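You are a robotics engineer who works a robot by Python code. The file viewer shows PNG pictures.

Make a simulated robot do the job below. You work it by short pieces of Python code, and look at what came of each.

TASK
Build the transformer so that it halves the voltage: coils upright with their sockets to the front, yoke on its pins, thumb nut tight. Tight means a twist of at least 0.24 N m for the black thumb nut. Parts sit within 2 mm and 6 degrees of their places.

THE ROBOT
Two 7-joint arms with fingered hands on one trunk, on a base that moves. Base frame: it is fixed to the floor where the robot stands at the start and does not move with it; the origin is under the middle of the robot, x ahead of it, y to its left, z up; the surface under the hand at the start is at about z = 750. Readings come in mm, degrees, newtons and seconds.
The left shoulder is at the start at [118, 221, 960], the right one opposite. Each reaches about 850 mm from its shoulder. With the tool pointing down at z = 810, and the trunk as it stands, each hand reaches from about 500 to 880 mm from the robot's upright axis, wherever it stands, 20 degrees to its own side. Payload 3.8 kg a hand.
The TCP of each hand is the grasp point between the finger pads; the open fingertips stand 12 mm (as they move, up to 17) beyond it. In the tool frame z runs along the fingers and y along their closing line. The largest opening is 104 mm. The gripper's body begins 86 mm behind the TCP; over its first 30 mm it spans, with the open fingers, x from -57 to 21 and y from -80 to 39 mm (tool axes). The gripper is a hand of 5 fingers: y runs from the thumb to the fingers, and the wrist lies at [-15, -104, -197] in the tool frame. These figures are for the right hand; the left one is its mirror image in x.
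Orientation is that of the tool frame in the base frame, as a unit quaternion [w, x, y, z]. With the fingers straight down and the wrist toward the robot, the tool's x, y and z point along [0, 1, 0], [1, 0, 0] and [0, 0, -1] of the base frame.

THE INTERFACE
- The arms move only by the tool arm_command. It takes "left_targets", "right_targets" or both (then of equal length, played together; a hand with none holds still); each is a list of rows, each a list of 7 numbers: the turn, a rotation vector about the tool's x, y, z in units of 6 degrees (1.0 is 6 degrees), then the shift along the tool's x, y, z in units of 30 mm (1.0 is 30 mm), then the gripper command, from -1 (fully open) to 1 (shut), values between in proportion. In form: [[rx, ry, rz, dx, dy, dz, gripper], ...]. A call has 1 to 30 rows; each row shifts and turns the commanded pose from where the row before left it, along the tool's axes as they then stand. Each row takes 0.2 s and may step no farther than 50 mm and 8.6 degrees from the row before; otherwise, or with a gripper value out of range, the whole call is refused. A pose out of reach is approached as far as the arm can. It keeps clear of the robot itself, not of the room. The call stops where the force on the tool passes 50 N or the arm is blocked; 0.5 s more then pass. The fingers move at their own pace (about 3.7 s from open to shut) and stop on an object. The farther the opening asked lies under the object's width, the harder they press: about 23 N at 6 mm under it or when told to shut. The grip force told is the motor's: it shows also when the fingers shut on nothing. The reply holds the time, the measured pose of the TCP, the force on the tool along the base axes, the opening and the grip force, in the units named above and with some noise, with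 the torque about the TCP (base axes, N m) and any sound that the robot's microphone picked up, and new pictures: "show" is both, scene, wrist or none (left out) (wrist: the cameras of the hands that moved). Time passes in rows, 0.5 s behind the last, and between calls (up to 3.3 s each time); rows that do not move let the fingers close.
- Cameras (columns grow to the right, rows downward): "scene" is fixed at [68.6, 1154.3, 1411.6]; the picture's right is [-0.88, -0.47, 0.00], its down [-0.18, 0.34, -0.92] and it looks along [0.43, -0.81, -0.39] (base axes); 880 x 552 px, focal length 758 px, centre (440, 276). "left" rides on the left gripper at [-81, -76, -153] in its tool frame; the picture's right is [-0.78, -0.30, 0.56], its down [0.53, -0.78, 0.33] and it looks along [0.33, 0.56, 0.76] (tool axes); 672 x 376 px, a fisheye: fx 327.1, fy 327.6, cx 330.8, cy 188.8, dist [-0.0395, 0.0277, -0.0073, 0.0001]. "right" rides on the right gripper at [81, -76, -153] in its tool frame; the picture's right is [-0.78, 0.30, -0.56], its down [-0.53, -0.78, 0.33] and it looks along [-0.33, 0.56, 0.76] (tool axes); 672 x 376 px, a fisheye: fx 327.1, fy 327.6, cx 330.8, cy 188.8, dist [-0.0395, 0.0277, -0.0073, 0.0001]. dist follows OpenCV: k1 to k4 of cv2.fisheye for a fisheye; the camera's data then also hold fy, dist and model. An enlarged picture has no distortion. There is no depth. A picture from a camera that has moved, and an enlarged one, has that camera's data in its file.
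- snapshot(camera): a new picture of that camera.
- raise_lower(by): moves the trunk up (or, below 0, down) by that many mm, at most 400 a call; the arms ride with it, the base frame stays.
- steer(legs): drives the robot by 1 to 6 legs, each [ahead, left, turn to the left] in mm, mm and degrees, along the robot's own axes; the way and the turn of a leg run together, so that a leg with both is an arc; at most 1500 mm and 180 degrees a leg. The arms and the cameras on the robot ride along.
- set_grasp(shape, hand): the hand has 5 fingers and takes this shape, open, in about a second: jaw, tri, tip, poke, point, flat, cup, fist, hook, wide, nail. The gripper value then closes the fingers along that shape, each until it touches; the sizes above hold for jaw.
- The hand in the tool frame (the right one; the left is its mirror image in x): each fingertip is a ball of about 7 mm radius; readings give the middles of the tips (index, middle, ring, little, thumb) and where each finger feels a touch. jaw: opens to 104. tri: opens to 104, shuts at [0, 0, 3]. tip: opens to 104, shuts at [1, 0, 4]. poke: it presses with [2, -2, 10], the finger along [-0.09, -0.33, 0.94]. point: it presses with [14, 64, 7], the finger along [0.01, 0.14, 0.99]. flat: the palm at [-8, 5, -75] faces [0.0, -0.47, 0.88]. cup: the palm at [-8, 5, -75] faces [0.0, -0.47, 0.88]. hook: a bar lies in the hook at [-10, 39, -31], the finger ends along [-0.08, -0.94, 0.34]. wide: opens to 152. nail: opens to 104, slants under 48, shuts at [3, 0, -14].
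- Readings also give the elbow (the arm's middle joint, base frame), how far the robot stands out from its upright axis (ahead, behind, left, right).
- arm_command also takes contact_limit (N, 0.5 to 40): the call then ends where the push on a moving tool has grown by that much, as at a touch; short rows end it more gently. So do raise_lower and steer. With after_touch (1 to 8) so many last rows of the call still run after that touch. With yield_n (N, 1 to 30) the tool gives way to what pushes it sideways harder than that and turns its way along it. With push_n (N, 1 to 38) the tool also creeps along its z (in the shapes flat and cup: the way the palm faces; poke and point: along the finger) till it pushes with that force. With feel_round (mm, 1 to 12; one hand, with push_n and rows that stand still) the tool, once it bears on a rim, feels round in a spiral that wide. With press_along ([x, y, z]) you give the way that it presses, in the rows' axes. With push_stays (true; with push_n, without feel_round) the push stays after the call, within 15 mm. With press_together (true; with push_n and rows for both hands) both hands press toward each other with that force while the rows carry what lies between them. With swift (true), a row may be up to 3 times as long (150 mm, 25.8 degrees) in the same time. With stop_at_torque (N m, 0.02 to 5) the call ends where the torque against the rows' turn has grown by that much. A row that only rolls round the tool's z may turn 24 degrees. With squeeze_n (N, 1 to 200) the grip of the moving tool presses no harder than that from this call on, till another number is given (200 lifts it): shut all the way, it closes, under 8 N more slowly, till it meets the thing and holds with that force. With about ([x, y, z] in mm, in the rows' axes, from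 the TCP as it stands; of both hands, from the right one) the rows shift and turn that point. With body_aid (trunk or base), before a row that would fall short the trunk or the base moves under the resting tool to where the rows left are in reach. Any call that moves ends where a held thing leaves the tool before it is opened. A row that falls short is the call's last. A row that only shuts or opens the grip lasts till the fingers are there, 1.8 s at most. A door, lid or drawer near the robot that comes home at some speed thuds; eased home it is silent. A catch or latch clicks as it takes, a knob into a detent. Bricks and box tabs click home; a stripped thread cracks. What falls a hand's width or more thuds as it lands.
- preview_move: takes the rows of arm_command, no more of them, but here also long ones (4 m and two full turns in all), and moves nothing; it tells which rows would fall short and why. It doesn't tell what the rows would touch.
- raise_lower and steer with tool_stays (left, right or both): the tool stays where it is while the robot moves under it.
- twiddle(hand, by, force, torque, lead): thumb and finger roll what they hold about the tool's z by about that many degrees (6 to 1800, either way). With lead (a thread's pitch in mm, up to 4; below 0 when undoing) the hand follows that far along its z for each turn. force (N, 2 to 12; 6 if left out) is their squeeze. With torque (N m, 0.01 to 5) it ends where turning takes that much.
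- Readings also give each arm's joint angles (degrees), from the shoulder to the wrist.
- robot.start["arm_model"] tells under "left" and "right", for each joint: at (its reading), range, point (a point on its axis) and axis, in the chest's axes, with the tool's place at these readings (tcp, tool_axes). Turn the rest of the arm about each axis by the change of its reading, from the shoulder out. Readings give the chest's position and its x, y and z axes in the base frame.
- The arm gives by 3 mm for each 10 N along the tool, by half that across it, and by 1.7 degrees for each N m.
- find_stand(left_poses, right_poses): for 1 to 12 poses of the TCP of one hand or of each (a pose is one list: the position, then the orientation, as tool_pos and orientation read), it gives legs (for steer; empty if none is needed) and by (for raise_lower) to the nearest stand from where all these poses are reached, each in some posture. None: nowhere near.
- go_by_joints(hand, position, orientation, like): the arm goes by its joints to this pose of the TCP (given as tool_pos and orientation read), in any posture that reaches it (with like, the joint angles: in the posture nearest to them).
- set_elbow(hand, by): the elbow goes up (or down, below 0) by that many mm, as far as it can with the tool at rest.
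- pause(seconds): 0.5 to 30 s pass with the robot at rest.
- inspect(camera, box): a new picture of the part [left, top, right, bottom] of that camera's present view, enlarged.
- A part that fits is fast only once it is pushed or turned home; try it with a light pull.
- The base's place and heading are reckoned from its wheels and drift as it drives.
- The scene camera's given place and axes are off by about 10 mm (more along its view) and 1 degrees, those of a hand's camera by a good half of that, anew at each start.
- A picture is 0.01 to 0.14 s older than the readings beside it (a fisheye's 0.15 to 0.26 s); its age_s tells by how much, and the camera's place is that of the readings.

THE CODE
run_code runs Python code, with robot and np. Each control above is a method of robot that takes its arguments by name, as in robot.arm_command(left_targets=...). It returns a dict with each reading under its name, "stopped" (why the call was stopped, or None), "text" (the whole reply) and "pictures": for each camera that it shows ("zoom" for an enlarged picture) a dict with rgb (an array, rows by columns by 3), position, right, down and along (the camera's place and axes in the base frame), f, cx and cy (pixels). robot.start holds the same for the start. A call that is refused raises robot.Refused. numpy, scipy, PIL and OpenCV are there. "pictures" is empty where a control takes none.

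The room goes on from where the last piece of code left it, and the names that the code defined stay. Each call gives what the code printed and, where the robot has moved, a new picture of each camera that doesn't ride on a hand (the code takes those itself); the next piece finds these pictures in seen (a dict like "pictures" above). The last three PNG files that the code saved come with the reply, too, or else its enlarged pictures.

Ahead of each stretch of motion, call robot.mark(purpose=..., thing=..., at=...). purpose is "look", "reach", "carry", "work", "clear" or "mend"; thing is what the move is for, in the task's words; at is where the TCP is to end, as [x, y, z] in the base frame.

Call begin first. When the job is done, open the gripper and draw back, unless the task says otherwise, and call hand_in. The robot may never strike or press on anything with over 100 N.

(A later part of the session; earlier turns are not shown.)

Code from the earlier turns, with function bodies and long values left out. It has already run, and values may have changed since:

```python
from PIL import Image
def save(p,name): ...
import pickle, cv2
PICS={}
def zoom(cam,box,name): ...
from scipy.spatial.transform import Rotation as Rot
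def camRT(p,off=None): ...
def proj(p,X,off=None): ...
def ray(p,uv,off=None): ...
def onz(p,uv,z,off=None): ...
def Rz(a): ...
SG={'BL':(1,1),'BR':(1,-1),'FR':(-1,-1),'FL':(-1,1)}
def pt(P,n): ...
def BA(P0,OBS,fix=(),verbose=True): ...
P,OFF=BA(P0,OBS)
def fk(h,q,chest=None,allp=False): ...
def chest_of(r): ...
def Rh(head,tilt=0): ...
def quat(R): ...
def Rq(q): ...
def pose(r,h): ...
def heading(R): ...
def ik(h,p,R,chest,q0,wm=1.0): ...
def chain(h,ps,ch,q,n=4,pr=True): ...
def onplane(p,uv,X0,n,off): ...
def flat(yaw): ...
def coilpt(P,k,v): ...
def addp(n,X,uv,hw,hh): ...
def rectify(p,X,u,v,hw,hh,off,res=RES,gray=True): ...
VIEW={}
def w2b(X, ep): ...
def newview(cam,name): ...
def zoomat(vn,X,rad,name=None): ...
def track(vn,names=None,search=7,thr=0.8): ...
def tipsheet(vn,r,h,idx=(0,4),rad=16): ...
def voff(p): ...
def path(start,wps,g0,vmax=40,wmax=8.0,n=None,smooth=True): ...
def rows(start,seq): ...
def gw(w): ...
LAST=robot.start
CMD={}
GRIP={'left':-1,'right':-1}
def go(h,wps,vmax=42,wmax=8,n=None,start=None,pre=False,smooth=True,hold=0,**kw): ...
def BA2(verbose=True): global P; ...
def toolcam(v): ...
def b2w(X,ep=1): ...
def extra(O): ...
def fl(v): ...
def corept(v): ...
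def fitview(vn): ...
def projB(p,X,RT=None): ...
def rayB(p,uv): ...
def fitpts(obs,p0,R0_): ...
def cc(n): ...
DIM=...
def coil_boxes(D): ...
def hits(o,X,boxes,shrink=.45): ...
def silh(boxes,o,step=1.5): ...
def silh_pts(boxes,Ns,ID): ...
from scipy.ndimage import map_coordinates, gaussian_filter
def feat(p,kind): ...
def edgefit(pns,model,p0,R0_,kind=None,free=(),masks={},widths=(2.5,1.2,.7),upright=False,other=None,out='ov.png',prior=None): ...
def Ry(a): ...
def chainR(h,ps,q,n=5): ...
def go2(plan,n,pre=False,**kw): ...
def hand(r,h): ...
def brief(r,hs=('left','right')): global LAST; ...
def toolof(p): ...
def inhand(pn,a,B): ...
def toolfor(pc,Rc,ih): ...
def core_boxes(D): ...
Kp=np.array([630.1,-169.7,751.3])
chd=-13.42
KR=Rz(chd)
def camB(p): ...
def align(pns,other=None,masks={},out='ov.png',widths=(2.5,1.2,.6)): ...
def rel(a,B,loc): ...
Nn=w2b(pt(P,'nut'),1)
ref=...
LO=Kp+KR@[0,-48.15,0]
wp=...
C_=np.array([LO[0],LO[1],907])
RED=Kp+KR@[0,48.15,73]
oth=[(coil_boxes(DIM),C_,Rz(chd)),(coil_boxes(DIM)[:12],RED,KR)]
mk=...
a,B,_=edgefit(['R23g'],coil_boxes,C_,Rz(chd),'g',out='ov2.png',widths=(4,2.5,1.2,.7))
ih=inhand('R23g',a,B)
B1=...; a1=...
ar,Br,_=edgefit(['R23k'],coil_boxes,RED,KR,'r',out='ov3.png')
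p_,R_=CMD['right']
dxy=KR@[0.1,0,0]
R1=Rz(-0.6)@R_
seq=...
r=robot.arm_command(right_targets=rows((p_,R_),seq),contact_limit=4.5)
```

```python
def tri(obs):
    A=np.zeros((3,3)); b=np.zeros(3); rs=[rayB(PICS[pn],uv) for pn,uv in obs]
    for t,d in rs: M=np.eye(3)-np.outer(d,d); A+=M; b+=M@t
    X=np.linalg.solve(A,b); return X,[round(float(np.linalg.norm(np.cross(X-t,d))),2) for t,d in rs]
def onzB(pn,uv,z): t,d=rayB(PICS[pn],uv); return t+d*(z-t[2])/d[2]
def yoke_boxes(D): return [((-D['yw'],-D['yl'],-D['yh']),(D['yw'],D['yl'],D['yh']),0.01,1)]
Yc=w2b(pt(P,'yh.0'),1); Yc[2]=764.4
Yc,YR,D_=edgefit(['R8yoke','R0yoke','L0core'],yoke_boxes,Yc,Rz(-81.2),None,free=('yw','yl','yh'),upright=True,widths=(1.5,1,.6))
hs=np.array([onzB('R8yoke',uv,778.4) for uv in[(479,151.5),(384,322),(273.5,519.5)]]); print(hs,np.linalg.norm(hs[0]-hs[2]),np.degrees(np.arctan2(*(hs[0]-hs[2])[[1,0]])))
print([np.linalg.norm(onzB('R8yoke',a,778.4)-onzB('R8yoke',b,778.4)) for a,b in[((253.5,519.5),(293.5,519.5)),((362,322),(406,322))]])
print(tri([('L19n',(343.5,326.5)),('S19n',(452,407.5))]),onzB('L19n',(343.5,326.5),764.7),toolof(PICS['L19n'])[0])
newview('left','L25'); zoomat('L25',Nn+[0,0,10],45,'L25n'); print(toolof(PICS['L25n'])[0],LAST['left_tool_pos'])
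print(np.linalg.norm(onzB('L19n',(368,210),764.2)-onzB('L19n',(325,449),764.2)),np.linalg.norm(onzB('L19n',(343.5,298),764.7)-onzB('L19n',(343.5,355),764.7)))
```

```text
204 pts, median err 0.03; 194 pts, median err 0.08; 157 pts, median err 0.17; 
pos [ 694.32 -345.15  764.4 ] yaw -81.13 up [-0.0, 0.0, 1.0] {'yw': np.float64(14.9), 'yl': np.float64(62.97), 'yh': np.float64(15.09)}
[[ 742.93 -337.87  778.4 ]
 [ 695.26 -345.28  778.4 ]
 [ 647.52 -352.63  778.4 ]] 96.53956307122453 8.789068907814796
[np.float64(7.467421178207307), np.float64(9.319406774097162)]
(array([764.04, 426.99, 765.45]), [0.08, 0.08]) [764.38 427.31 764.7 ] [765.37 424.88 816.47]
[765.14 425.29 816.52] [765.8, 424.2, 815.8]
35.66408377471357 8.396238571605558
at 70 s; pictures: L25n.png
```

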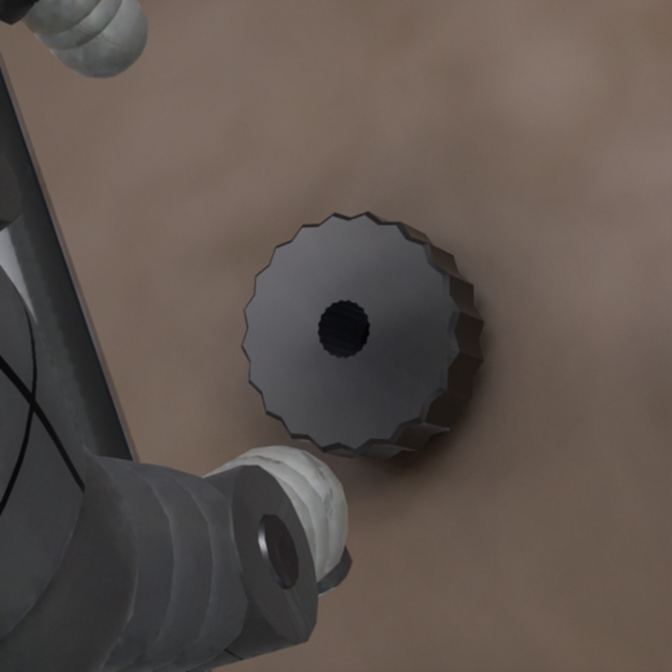

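```python
DIM.update(yw=14.95,yl=63,yh=15)
p_=(np.array(r['right_tool_pos'])+toolcam(VIEW['R24'])[0])/2; R_=R1; CMD['right']=(p_,R_)
robot.mark(purpose="clear",thing="coil (300 turns)",at=fl(p_+[0,0,60]))
r=robot.arm_command(right_targets=[[0,0,0,0,0,0,gw(72)]]); GRIP['right']=gw(72); brief(r,('right',))
assert r['right_gripper_width']>66
Yc=np.array([694.6,-345.2,764.9]); yhd=-81.15; Ty=Yc-Rh(yhd)@np.array([-4,0,0.]); Ty[2]=764
CMD['left']=(np.array([765.5,424.6,816.1]),Rh(-0.3)); Tn=np.array([764.3,427.7,763.5])
plan={'right':([(p_+[1,-4,52],R_,gw(72)),((665,-300,880),Rh(-55),gw(58)),(Ty+[0,0,48],Rh(yhd),gw(50))],0,16),'left':([(Tn+[0,0,9],Rh(0),gw(50))],8,8)}
t=go2(plan,17,pre=True)
assert t.startswith('every row')
robot.mark(purpose="reach",thing="yoke",at=fl(Ty))
r=go2(plan,17); print(CMD['left'][0],CMD['right'][0])
newview('left','L26'); newview('right','R26'); zoomat('L26',Nn,40,'L26n'); zoomat('S0',Nn,35,'S26n'); zoomat('R26',Yc,72,'R26y')
a,B,_=edgefit(['R26y'],yoke_boxes,Yc,Rz(yhd),None,widths=(3,1.5,.7),upright=True,prior=lambda a,B:np.repeat((a[2]-764.9)*.3,30)); print(inhand('R26y',a,B)[0])
```

```text
t 71.2 stopped: None
right [ 618.1 -214.4  830.6] head -12.3 z [0.009, 0.033, -0.999] F [-0.1, 0.0, 0.5] M [0.02, -0.02, -0.01] w 74.3 gf 0.0 q [87.6, 64.9, -98.0, 122.1, -141.4, 67.4, -96.1]
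  tips [[6.3, 43.0, 4.3], [-10.9, 42.8, 4.6], [-28.3, 44.3, 0.2], [-42.2, 43.2, -13.1], [-0.6, -44.9, 2.6]] 
  touch None mean F [-0.18, -0.07, 0.16]
   right joints allow a turn about the tool's z of : [300.0, -50.0]
{'right_targets': (27, np.float64(5.6)), 'left_targets': (7, np.float64(0.0))}
every row is in reach
left fingertips at the last pose, as now bent (base frame): [[799.0, 427.0, 770.0], [761.0, 436.0, 820.0], [758.0, 452.0, 828.0], [757.0, 463.0, 835.0], [730.0, 427.0, 770.0]]
right fingertips at the last pose, as now bent (base frame): [[711.0, -386.0, 807.0], [694.0, -389.0, 807.0], [678.0, -393.0, 811.0], [664.0, -394.0, 824.0], [692.0, -300.0, 808.0]]
t 75.2 stopped: None
left [766.9 428.1 772.4] head 0.2 z [0.001, 0.001, -1.0] F [-0.5, -0.2, -0.7] M [0.01, -0.02, -0.01] w 50.6 gf 0.0 q [94.4, 54.5, -115.6, 62.9, 93.2, -26.5, 12.7]
  tips [[-0.4, 31.5, 3.1], [9.0, -4.2, -46.8], [24.7, -7.0, -54.9], [35.5, -7.7, -61.8], [-0.4, -33.7, 3.2]] 
  touch None mean F None
right [ 699.8 -344.5  811.9] head -81.1 z [-0.002, 0.004, -1.0] F [-0.2, -0.5, -0.6] M [0.0, 0.0, -0.02] w 49.8 gf 0.0 q [85.3, 46.0, -92.4, 81.2, -129.6, 95.0, -60.2]
  tips [[5.9, 31.9, 4.2], [-11.1, 31.6, 3.6], [-27.0, 33.4, -0.1], [-43.4, 35.0, -12.5], [0.3, -32.9, 3.1]] 
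  touch None mean F None
   left joints allow a turn about the tool's z of : [0.0, 0.0]
   right joints allow a turn about the tool's z of : [70.0, -90.0]
[764.3 427.7 772.5] [ 698.55 -344.58  812.  ]
143 pts, median err 0.05; 
pos [ 692.97 -344.73  764.85] yaw -81.03 up [0.0, 0.001, 1.0] {}
[-6.46 -1.31 47.17]
at 75 s; pictures: scene, S26n.png, R26y.png, ov.png
```

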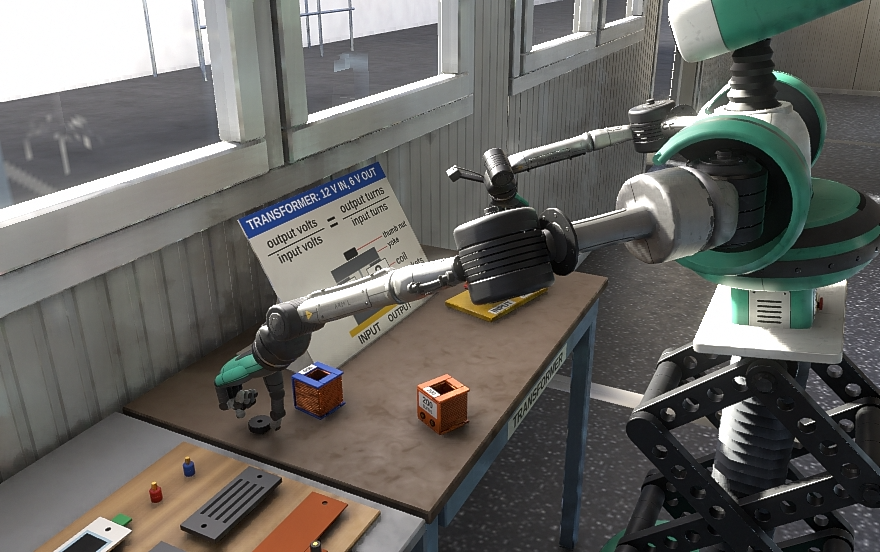

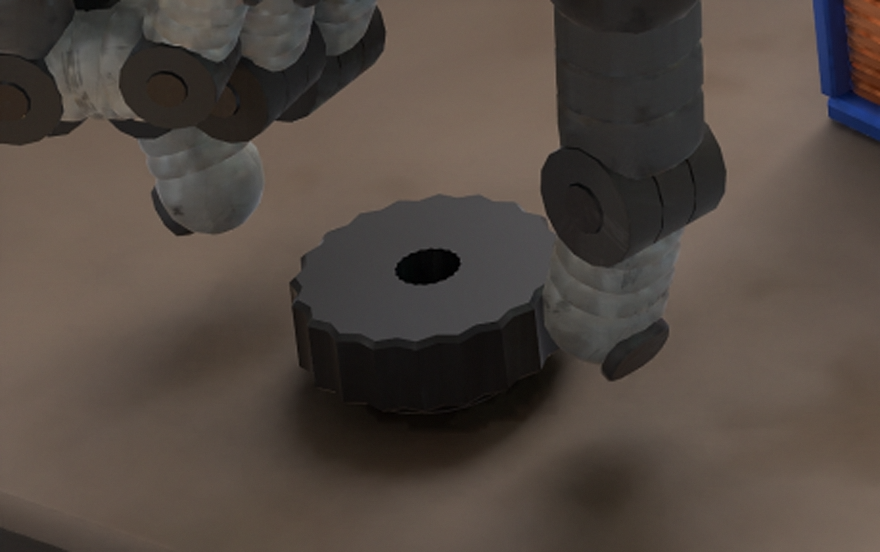

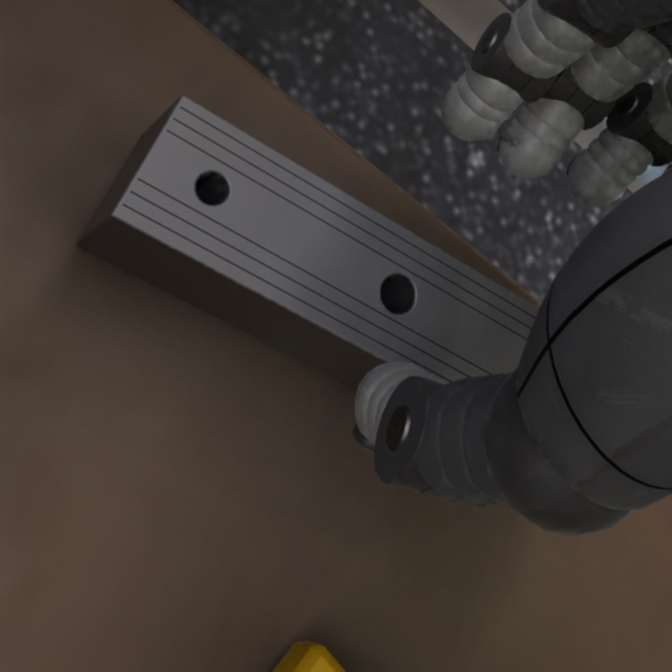

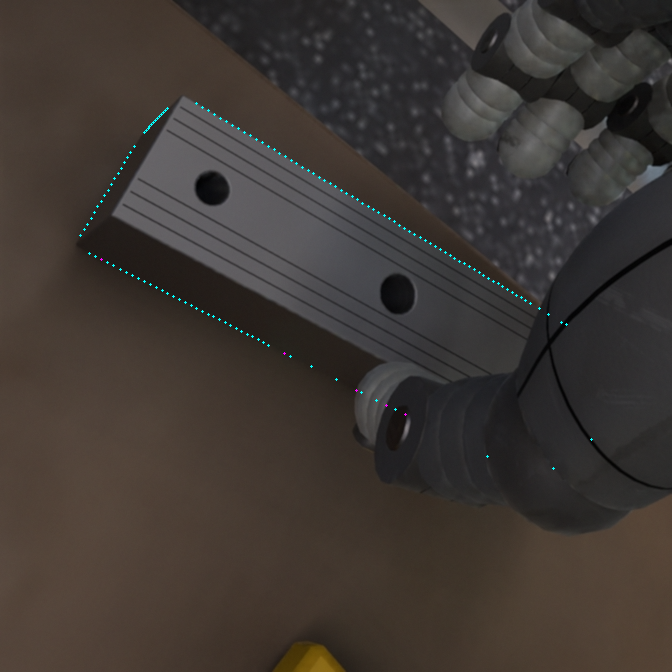

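```python
def darkblob(pn,uv0,rad=45,thr=None):
    g=gaussian_filter(PICS[pn]['rgb'].astype(float).mean(2),1); x,y=int(uv0[0]),int(uv0[1]); w=g[y-rad:y+rad,x-rad:x+rad]
    thr=thr or (np.percentile(w,8)+np.percentile(w,70))/2
    n,lab,st,cen=cv2.connectedComponentsWithStats((w<thr).astype(np.uint8)); k=lab[rad,rad] or 1+np.argmax(st[1:,4])
    return cen[k]+[x-rad+.5,y-rad+.5],st[k,4]
uv,ar_=darkblob('L26n',projB(PICS['L26n'],[764.3,427.2,765])[0],60); print(uv,ar_)
X=onzB('L26n',uv,765); print(X,inhand('L26n',X,np.eye(3))[0],toolof(PICS['L26n'])[0]); print(tri([('L26n',uv),('S26n',(428,266.5))]))
save(PICS['L26n'],'a.png')
```

```text
[330.02 312.25] 2972
[764.8  425.84 765.  ] [-1.33 -1.33  8.19] [766.1  427.16 773.2 ]
(array([764.94, 426.  , 764.61]), [0.03, 0.03])
at 75 s; pictures: a.png
```

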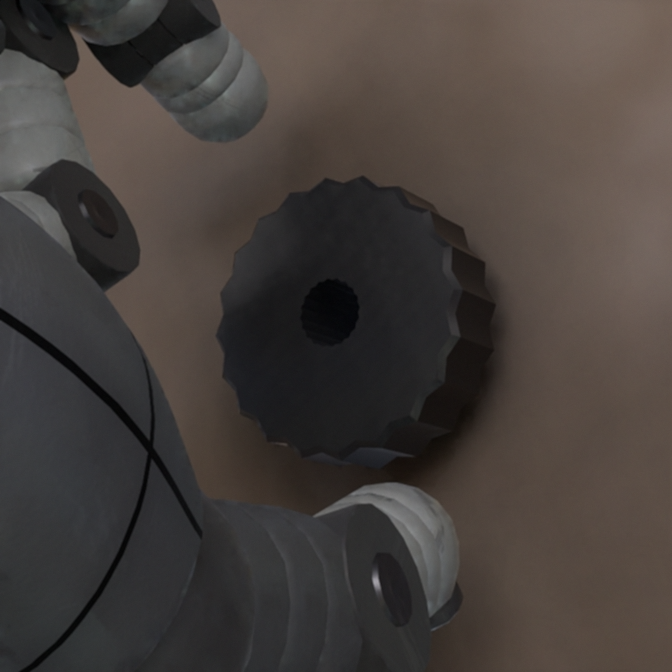

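```python
tp,Rt=toolof(PICS['L26n'])
tx=[Rt.T@(onzB('L26n',uv,tp[2]-3.3)-tp) for uv in((222,96),(390,553))]; print(tx)
mid=(tx[0]+tx[1])/2; dx_=np.clip(-1.3-(mid[0]-.4)/2,-2.5,1); print(dx_)
pl,Rl=CMD['left']; pr_,Rr=CMD['right']
Tn=pl+Rl@np.array([dx_,-0.8,9.6]); Ty=pr_+Rr@np.array([-1.3,-0.3,48.0])
robot.mark(purpose="reach",thing="yoke",at=fl(Ty))
r=go2({'right':([(Ty,Rr,gw(48))],0,6),'left':([(Tn,Rl,gw(48))],2,4)},6)
assert not r['stopped'] and not r.get('right_touch')
r=robot.arm_command(right_targets=[[0,0,0,0,0,0,1]]*2,squeeze_n=21); GRIP['right']=1; brief(r,('right',))
newview('right','R27'); zoomat('R27',Yc,72,'R27y')
robot.mark(purpose="carry",thing="yoke",at=fl(Kp+[0,0,170]))
r=go('right',[(Ty+[0,2,11],Rr,1)],n=4,hold=2)
newview('right','R28'); zoomat('R28',Yc+[0,0,10],72,'R28y'); newview('left','L28'); zoomat('L28',Nn,40,'L28n')
```

```text
[array([-0.  , 31.77,  3.38]), array([  0.14, -32.2 ,   3.22])]
-1.1336721292360912
t 76.9 stopped: None
left [765.8 426.2 763.1] head 0.3 z [0.001, 0.001, -1.0] F [-1.2, -0.4, 0.3] M [-0.03, -0.01, 0.03] w 48.7 gf 0.2 q [93.0, 53.9, -115.5, 62.1, 93.1, -25.5, 12.8]
  tips [[-0.3, 30.6, 3.8], [9.0, -4.2, -46.8], [24.7, -7.0, -54.9], [35.5, -7.7, -61.8], [0.5, -32.4, 2.8]] 
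  touch None mean F None
right [ 700.5 -345.1  762.4] head -81.1 z [-0.002, 0.004, -1.0] F [0.3, 0.4, -0.3] M [0.0, -0.04, 0.01] w 48.6 gf 0.0 q [81.2, 43.2, -93.9, 76.3, -131.4, 90.0, -58.5]
  tips [[5.7, 30.3, 4.1], [-10.5, 30.5, 3.4], [-26.7, 32.7, -0.2], [-42.9, 33.8, -12.3], [0.4, -31.7, 3.1]] 
  touch None mean F None
   left joints allow a turn about the tool's z of : [0.0, 0.0]
   right joints allow a turn about the tool's z of : [60.0, -90.0]
t 78.8 stopped: None
right [ 700.2 -344.9  762.4] head -80.8 z [-0.002, 0.002, -1.0] F [-1.1, -0.9, -0.5] M [0.07, -0.06, 0.09] w 21.8 gf 21.1 q [81.2, 43.4, -94.0, 76.6, -131.4, 89.9, -58.6]
  tips [[6.0, 17.4, 4.3], [-11.8, 17.2, 4.1], [-26.8, 17.0, 0.2], [-42.5, 15.5, -11.8], [0.8, -22.6, 3.0]] 
  touch [[5.7, 13.7, 4.0], [-11.2, 11.9, 3.1], [-26.5, 11.5, 0.1], [-41.7, 11.1, -11.6], [0.9, -17.1, 2.3]] mean F [-0.08, -0.28, 0.13]
   right joints allow a turn about the tool's z of : [60.0, -90.0]
t 80.1 stopped: None
right [ 696.4 -343.2  774.9] head -81.2 z [-0.002, 0.006, -1.0] F [0.2, -0.7, -7.9] M [0.0, -0.04, 0.01] w 20.9 gf 21.0 q [82.1, 44.2, -93.6, 78.5, -131.1, 91.6, -58.4]
  tips [[6.0, 17.4, 4.3], [-11.8, 17.2, 4.1], [-26.6, 16.2, -0.3], [-42.6, 15.3, -12.1], [2.3, -22.0, 2.8]] 
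  touch [[6.2, 13.0, 3.8], [-11.0, 12.5, 3.3], [-27.6, 10.7, -0.2], [-41.8, 9.0, -12.0], [0.8, -16.5, 3.1]] mean F [-0.17, -0.39, -8.25]
   right joints allow a turn about the tool's z of : [60.0, -100.0]
at 80 s; pictures: scene, R27y.png, R28y.png, L28n.png
```

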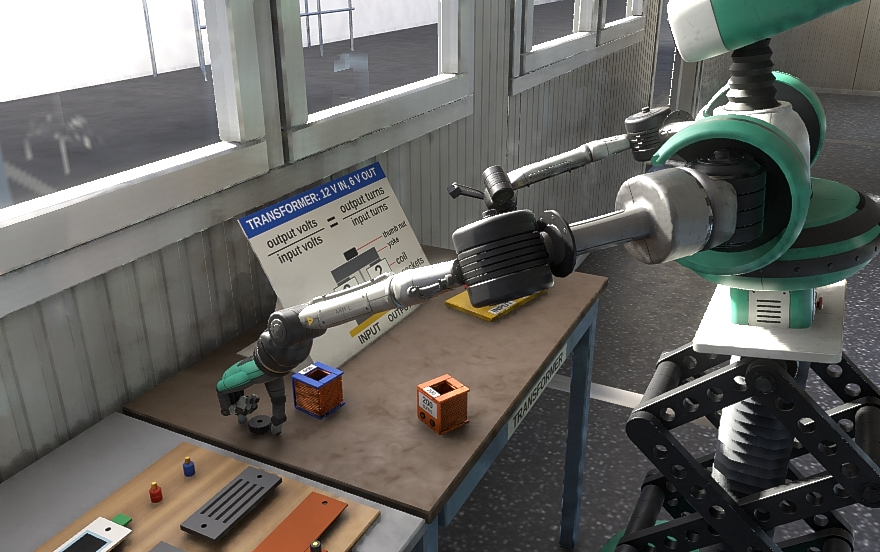

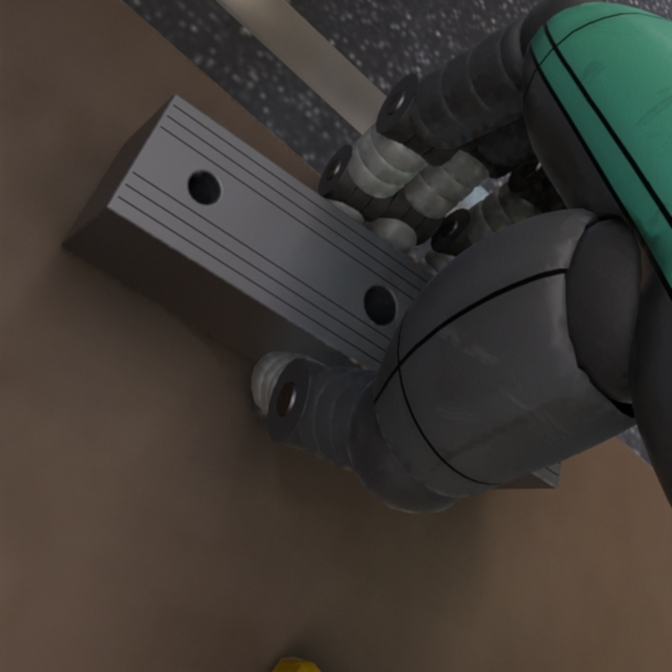

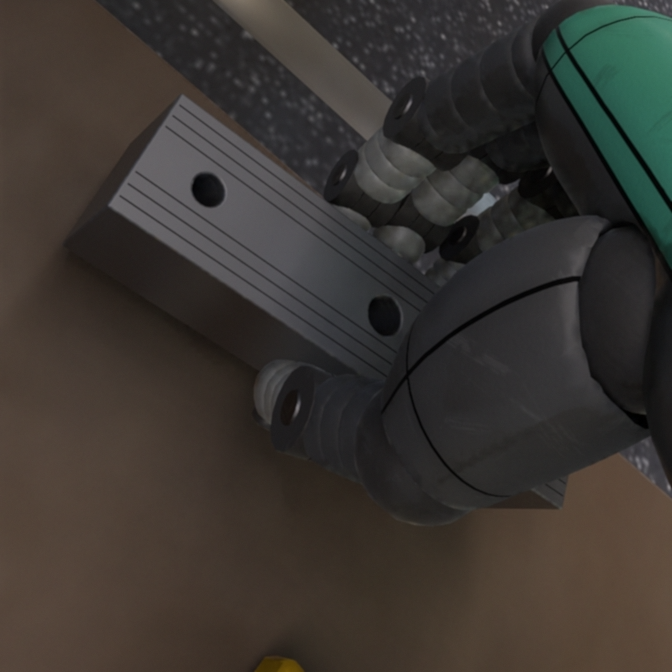

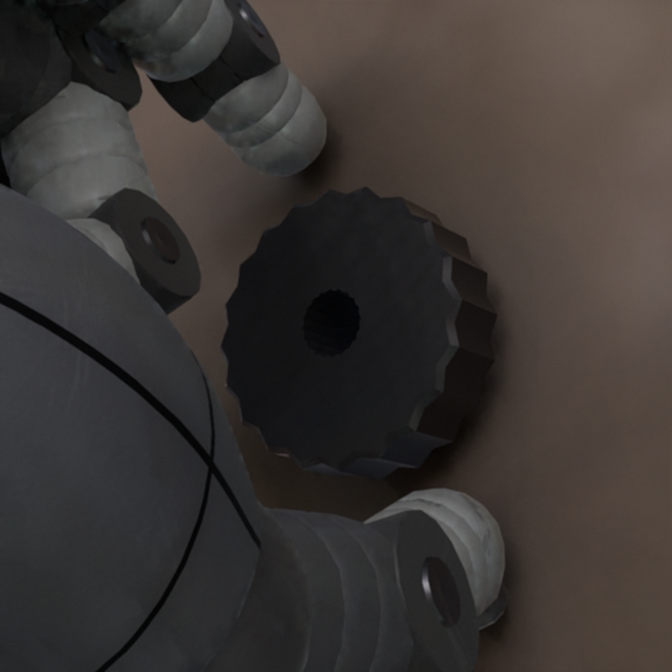

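```python
robot.mark(purpose="reach",thing="thumb nut",at=fl(Tn))
r=robot.arm_command(left_targets=[[0,0,0,0,0,0,1]]*2,squeeze_n=6); GRIP['left']=1; brief(r)
newview('right','R29'); zoomat('R29',Yc+[0,0,10],72,'R29y'); newview('left','L29'); zoomat('L29',Nn,40,'L29n'); zoomat('S0',Nn,35,'S29n')
def yfit(pn,pts,a0,B0):
    L={'h1':(0,48.15,15),'h0':(0,0,15),'h2':(0,-48.15,15)}
    for k,(sa,sb) in SG.items(): L['t'+k]=(sa*14.95,sb*63,15); L['b'+k]=(sa*14.95,sb*63,-15)
    return fitpts([(pn,np.array(L[k],float),v) for k,v in pts.items()],a0,B0)
ymask=[[(245,350),(380,365),(410,295),(315,200),(400,60),(672,0),(672,430),(570,470),(430,530),(245,440)]]
ref=None
for pn,pts in(('R27y',{'h1':(205,187.5),'h0':(381,305),'tBL':(175,95),'tFL':(108,205),'bFL':(62,245),'bFR':(555,487)}),('R28y',{'h1':(209,189.5),'h0':(386,315.5),'tBL':(183,95),'tFL':(109,205),'bFL':(65,244),'bFR':(560,508)}),('R29y',None)):
    if pts: a,B=yfit(pn,pts,Yc,Rz(yhd))
    a,B,_=edgefit([pn],yoke_boxes,a,B,None,widths=(1.5,.7),masks={pn:ymask},out='ov.png'); ih=inhand(pn,a,B); ref=ref or ih
    print('in hand',ih[0],np.degrees(Rot.from_matrix(ih[1]@ref[1].T).as_rotvec()))
```

```text
t 82.6 stopped: None
left [764.9 425.8 764.3] head 0.2 z [-0.001, 0.001, -1.0] F [-0.4, 0.3, 1.2] M [0.0, 0.0, -0.01] w 29.5 gf 6.3 q [93.2, 54.1, -115.5, 62.6, 92.8, -25.5, 13.2]
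  tips [[0.2, 20.6, 3.5], [9.2, -2.1, -57.9], [24.3, -5.7, -65.3], [37.1, -5.5, -69.5], [-0.1, -24.0, 3.2]] 
  touch [[0.4, 16.4, 3.5], None, None, None, [0.8, -17.6, 3.0]] mean F [-0.12, 0.04, 0.06]
right [ 696.5 -343.2  774.6] head -81.2 z [-0.002, 0.006, -1.0] F [0.6, -0.1, -8.0] M [0.02, -0.08, 0.01] w 20.8 gf 20.8 q [82.1, 44.2, -93.6, 78.5, -131.1, 91.6, -58.4]
  tips [[6.0, 17.4, 4.3], [-11.8, 17.2, 4.1], [-26.6, 16.2, -0.3], [-41.8, 15.6, -12.5], [0.8, -21.9, 3.1]] 
  touch [[5.6, 13.4, 3.5], [-11.1, 11.5, 3.8], [-27.3, 11.2, 0.3], [-42.3, 9.8, -12.4], [1.3, -16.3, 3.8]] mean F [-0.07, 0.01, -8.48]
   left joints allow a turn about the tool's z of : [0.0, 0.0]
rms 3.22
28 pts, median err 0.19; 
pos [ 692.74 -346.69  772.18] yaw -83.28 up [0.254, -0.227, 0.94] {}
in hand [-6.86  1.8  -8.02] [0. 0. 0.]
rms 3.14
48 pts, median err 0.22; 
pos [ 692.66 -331.44  801.74] yaw -78.89 up [-0.061, 0.245, 0.967] {}
in hand [ -3.3  -11.81 -25.87] [-29.3   13.88  -7.73]
59 pts, median err 0.09; 
pos [ 691.78 -329.59  800.23] yaw -81.77 up [-0.08, 0.32, 0.944] {}
in hand [ -3.97 -13.8  -24.53] [-34.21  14.11  -5.04]
at 83 s; pictures: scene, L29n.png, S29n.png, ov.png
```

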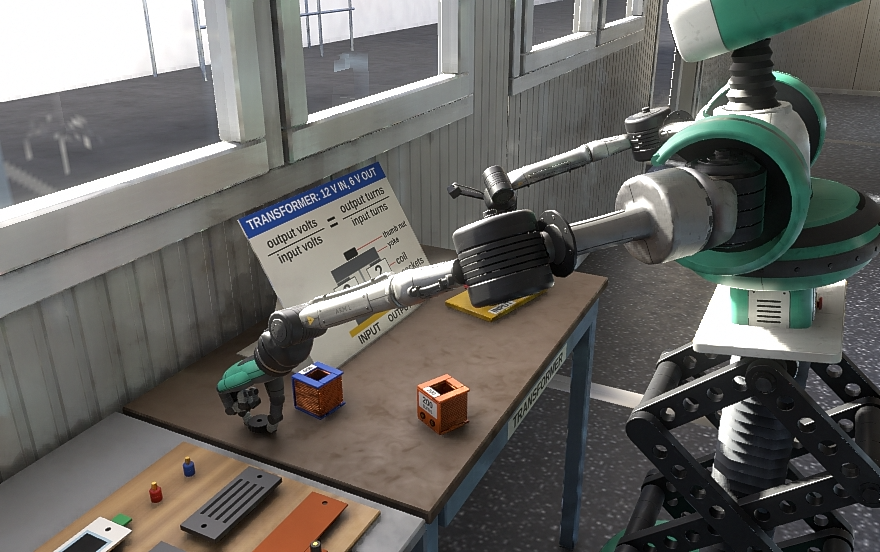

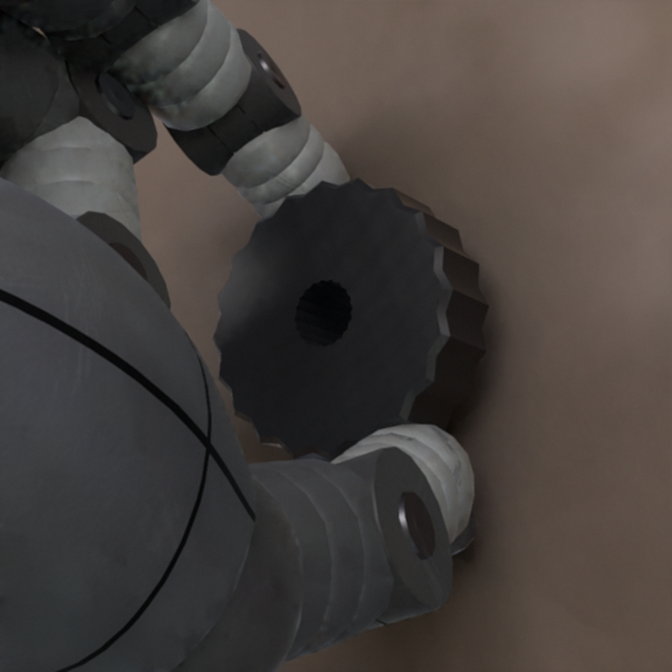

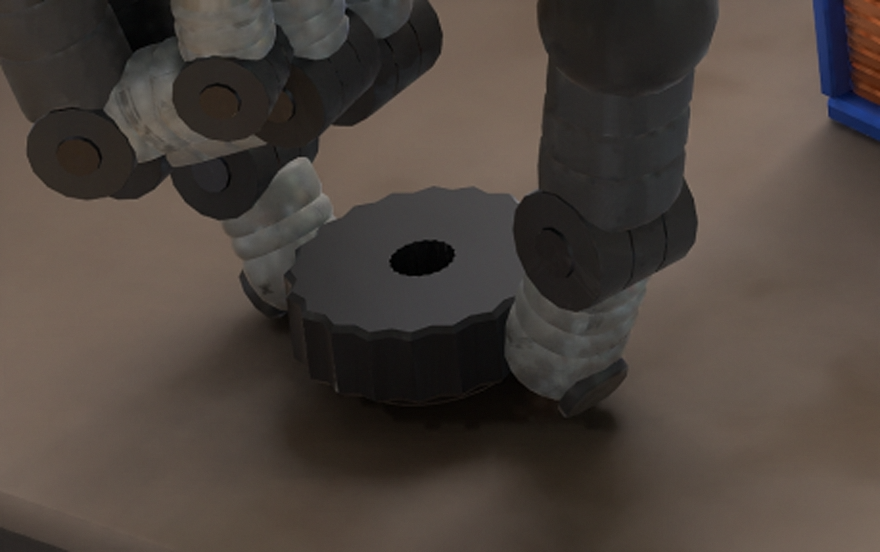

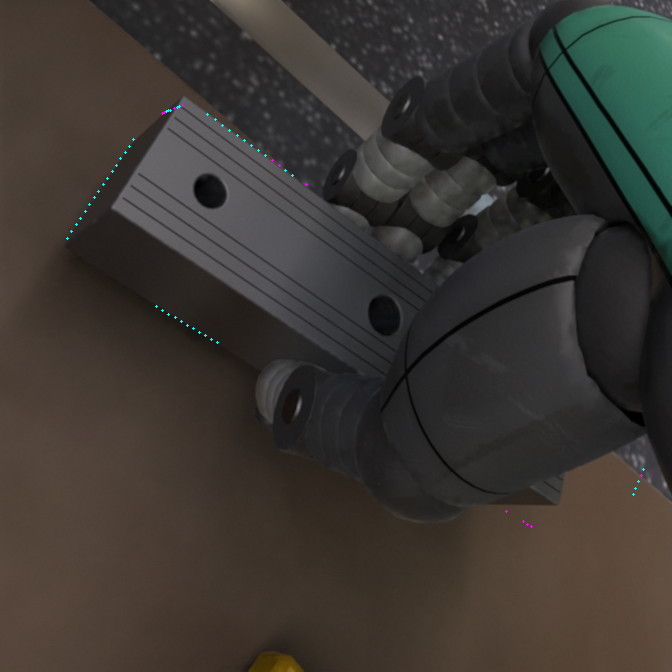

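```python
a,B=yfit('R29y',{'h1':(210.5,191),'h0':(385.5,315.5),'tBL':(184,97),'tFL':(111,208),'bFL':(66,244),'tFR':(559,504)},Yc,Rz(yhd)); ihy=inhand('R29y',a,B); print(ihy[0],B)
a,B,_=edgefit(['R29y'],yoke_boxes,a,B,None,widths=(1.2,.7),masks={'R29y':ymask},out='ov.png',prior=lambda q,M:np.r_[np.repeat((q-a)*.3,5),np.repeat(np.degrees(Rot.from_matrix(M@B.T).as_rotvec())*.3,5)]); ihy=inhand('R29y',a,B); print(ihy[0],B)
assert B[2,2]>.998
CMD['right']=(np.array([696.8,-343.3,774.6]),CMD['right'][1])
wpR=[(*toolfor([688,-332,850],Rz(-62),ihy),1),(*toolfor([668,-275,916],Rz(-32),ihy),1),(*toolfor([Kp[0],Kp[1],924],Rz(chd),ihy),1)]
wpL=[(Tn+[-2,-4,60],Rh(-2),1),((705,230,925),Rh(-18),1),((660,70,970),Rh(-30),1)]
plan={'right':(wpR,0,20),'left':(wpL,0,20)}
t=go2(plan,22,pre=True)
assert t.startswith('every row')
robot.mark(purpose="carry",thing="yoke",at=fl(wpR[-1][0]))
r=go2(plan,22); print(CMD['right'] and CMD['right'][0])
C_=np.array([Kp[0],Kp[1],924])
newview('left','L30'); newview('right','R30'); zoomat('R30',C_+[0,10,-15],72,'R30y'); zoomat('L30',C_+[0,10,-45],75,'L30y'); zoomat('S0',C_-[0,0,35],62,'S30y');
```

```text
rms 0.23
[-7.33 -0.84  0.07] [[ 0.1   0.99 -0.01]
 [-0.99  0.1   0.03]
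 [ 0.03  0.    1.  ]]
100 pts, median err 0.04; 
pos [ 690.86 -342.07  775.86] yaw -84.26 up [-0.006, 0.012, 1.0] {}
[-6.76 -1.51 -0.21] [[ 0.1   0.99 -0.01]
 [-0.99  0.1   0.01]
 [ 0.01  0.    1.  ]]
{'right_targets': (24, np.float64(4.1)), 'left_targets': (30, np.float64(1.8))}
every row is in reach
left fingertips at the last pose, as now bent (base frame): [[679.0, 59.0, 966.0], [663.0, 78.0, 1028.0], [667.0, 94.0, 1035.0], [673.0, 104.0, 1040.0], [640.0, 81.0, 967.0]]
right fingertips at the last pose, as now bent (base frame): [[651.0, -160.0, 919.0], [648.0, -177.0, 919.0], [644.0, -192.0, 924.0], [641.0, -207.0, 937.0], [612.0, -158.0, 921.0]]
t 87.3 stopped: None
left [660.7  68.8 969.6] head -30.0 z [-0.0, 0.004, -1.0] F [0.5, 0.5, 0.1] M [-0.04, -0.02, 0.0] w 30.0 gf 5.2 q [118.5, 43.8, -108.8, 108.3, 78.4, -51.0, 41.1]
  tips [[0.2, 20.6, 3.5], [9.2, -2.1, -57.9], [24.8, -4.3, -66.4], [37.3, -5.2, -70.5], [0.3, -23.0, 3.1]] 
  touch [[-0.5, 17.1, 4.9], None, None, None, [0.2, -18.5, 2.3]] mean F [0.0, 0.14, -0.53]
right [ 633.9 -164.2  922.3] head -10.2 z [-0.019, -0.003, -1.0] F [0.9, 0.1, -8.7] M [0.06, -0.01, 0.01] w 20.6 gf 21.3 q [95.6, 55.3, -90.3, 120.1, -128.0, 80.3, -101.5]
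  tips [[6.0, 17.4, 4.3], [-11.8, 17.2, 4.1], [-26.7, 17.7, -0.5], [-41.9, 16.6, -12.4], [0.6, -21.8, 3.0]] 
  touch [[5.9, 12.9, 4.1], [-11.4, 11.9, 4.5], [-26.9, 11.5, -0.4], [-42.0, 11.2, -11.9], [0.2, -17.8, 3.7]] mean F [0.16, 0.32, -8.47]
   left joints allow a turn about the tool's z of : [170.0, -170.0]
   right joints allow a turn about the tool's z of : [300.0, -50.0]
[ 632.77 -163.32  923.71]
at 87 s; pictures: scene, R30y.png, L30y.png, S30y.png
```

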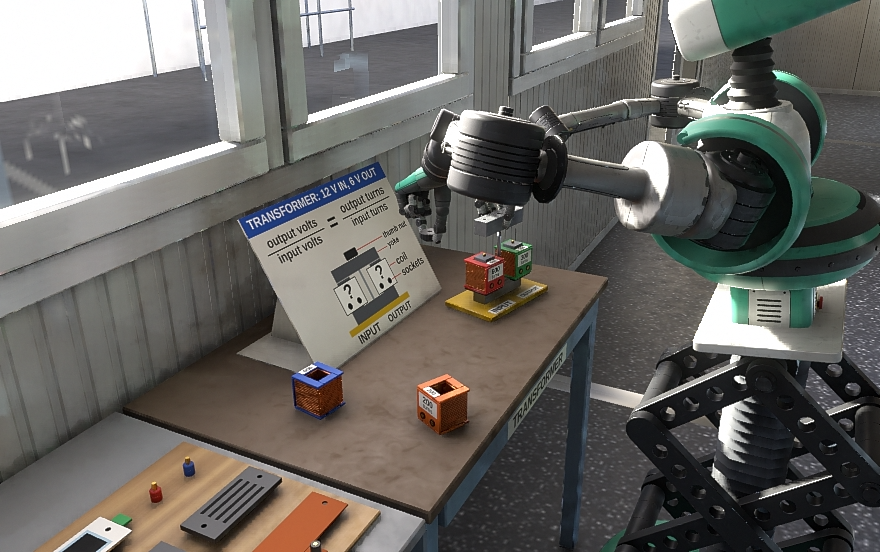

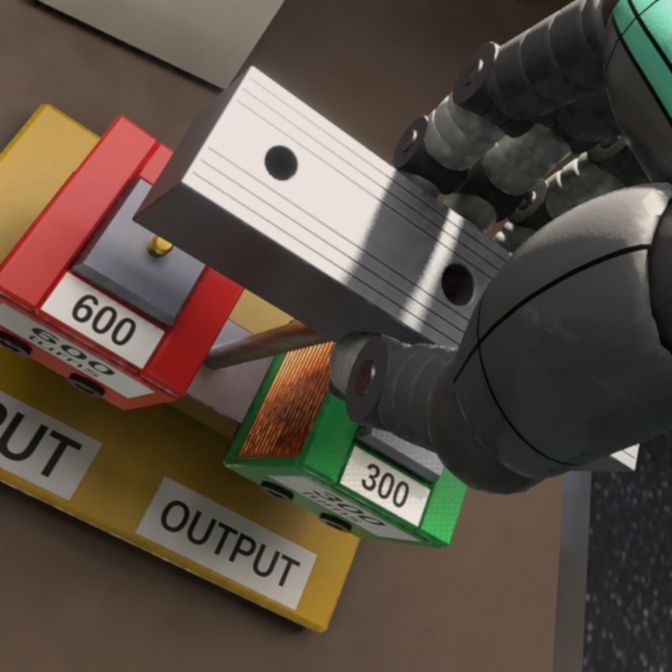

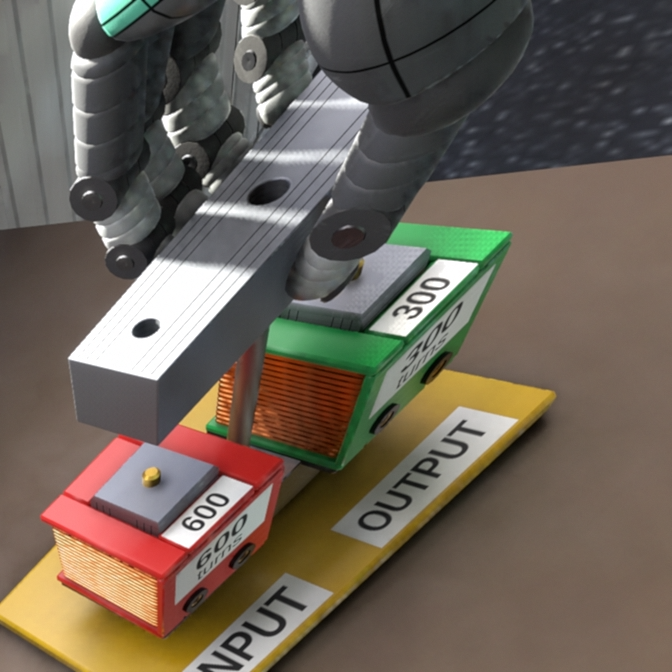

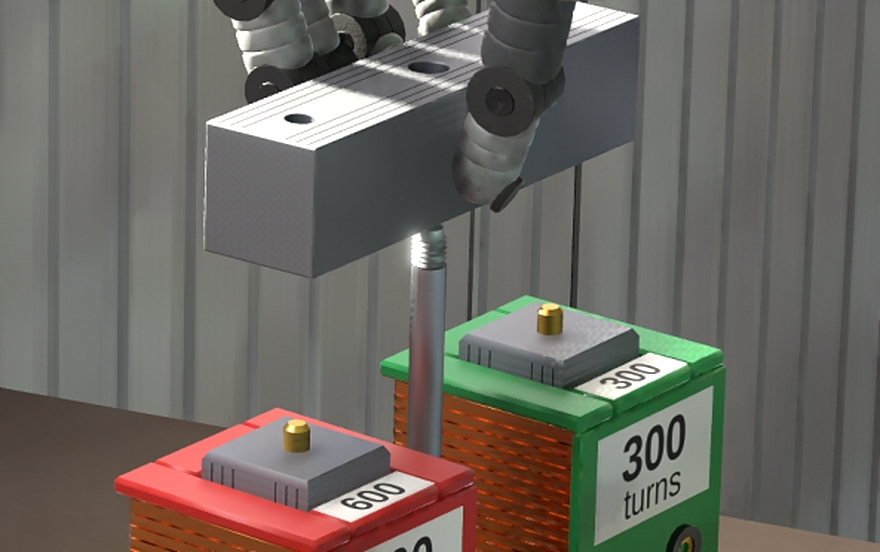

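```python
GRN=Kp+KR@[0,-48.15,73]
oth=[(yoke_boxes(DIM),C_,KR),(coil_boxes(DIM)[:12],RED,KR),(coil_boxes(DIM)[:12],GRN,KR)]
zoomat('S0',Kp+[0,0,60],95,'S30k'); zoomat('R30',Kp+[-15,0,50],105,'R30k')
mk={'R30y':[[(325,335),(450,345),(490,260),(390,160),(480,0),(672,0),(672,450),(500,500),(325,410)]],'L30y':[[(280,270),(370,100),(300,60),(300,0),(540,0),(530,80),(380,260),(320,305),(280,300)],[(60,0),(310,0),(310,90),(135,285),(60,210)]],'S30y':[[(450,130),(490,0),(580,0),(565,100),(515,215),(450,205)],[(210,0),(480,0),(470,20),(240,110)]]}
align(['R30y'],oth,mk,'ov.png'); align(['L30y'],oth,mk,'ov2.png'); align(['S30y','S30k'],oth,mk,'ov3.png',widths=(1.2,.6))
def crops(items,out='a.png',rad=28,k=6):
    ims=[]
    for pn,X in items:
        p=PICS[pn]; uv=projB(p,X); c=uv[0]; M=np.float32([[k,0,-(c[0]-.5-rad)*k],[0,k,-(c[1]-.5-rad)*k]])
        im=cv2.warpAffine(p['rgb'],M,(2*rad*k,2*rad*k),flags=cv2.INTER_CUBIC)
        for u in uv: cv2.circle(im,(int(round((u[0]-c[0]+rad)*k)),int(round((u[1]-c[1]+rad)*k))),1,(255,0,255),-1)
        ims.append(im)
    while len(ims)%4: ims.append(ims[0]*0)
    Image.fromarray(np.vstack([np.hstack(ims[i:i+4]) for i in range(0,len(ims),4)])).save(out)
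def ring(c,r_,R=np.eye(3),n=24): th=np.linspace(0,2*np.pi,n,endpoint=False); return np.vstack([c,c+np.c_[np.cos(th),np.sin(th),0*th]@R.T*r_])
def pinX(s): return np.vstack([ring(Kp+KR@[0,48.15*s,115.6],2),ring(Kp+KR@[0,48.15*s,110],3)[1:]])
YL={'h1':(0,48.15,15),'h0':(0,0,15),'h2':(0,-48.15,15)}
for k,(sa,sb) in SG.items(): YL['t'+k]=(sa*14.95,sb*63,15); YL['b'+k]=(sa*14.95,sb*63,-15)
pts={'R30y':{'h1':(281,163),'h0':(458,284.5),'tBL':(252,66),'tFL':(181,181),'bFL':(134,218),'tFR':(634,470)},
'L30y':{'h1':(146,327.5),'h0':(269,191.5),'tBL':(69,359),'tFL':(157,380),'bFL':(158,445),'bBL':(77,425)},
'S30y':{'h1':(298.5,118.5),'h0':(427.5,67),'tBL':(207,123),'tFL':(316,149),'bFL':(312,278),'bBL':(204,250),'tFR':(639,15),'bFR':(634,138)}}
a,B=fitpts([(pn,np.array(YL[k],float),v) for pn in pts for k,v in pts[pn].items()],C_,KR); rel(a,B,[0,0,-15])
a,B,_=edgefit(['R30y','L30y','S30y'],yoke_boxes,a,B,None,widths=(1,.6),masks=mk,out=None); rel(a,B,[0,0,-15])
crops([('R30y',pinX(1)),('L30y',pinX(1)),('S30y',pinX(1)),('S30y',pinX(-1))]+[(pn,ring(a+B@[0,48.15,15],3.7,B)) for pn in pts]+[('S30y',ring(Kp+[0,0,139],4))]+[(pn,ring(a+B@[0,0,15],4.7,B)) for pn in pts],'c.png')
import os; os.remove('ov3.png')
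```

```text
325 pts, median err 0.09; 
pos [ 628.86 -167.81  754.38] yaw -13.43 up [0.001, -0.001, 1.0] {}
371 pts, median err 0.09; 
pos [ 629.73 -169.7   751.44] yaw -13.37 up [0.004, 0.006, 1.0] {}
111 pts, median err 0.08; 453 pts, median err 0.13; 
pos [ 633.21 -177.5   747.79] yaw -13.27 up [0.003, 0.001, 1.0] {}
rms 0.78
in core frame: point [  1.09   0.94 156.8 ] turn [1.19 0.53 1.56]
65 pts, median err 0.04; 85 pts, median err 0.11; 129 pts, median err 0.07; 
pos [ 631.29 -170.01  923.23] yaw -12.19 up [-0.005, -0.016, 1.0] {}
in core frame: point [  1.25   0.24 156.93] turn [ 0.98 -0.1   1.23]
at 87 s; pictures: ov.png, ov2.png, c.png
```

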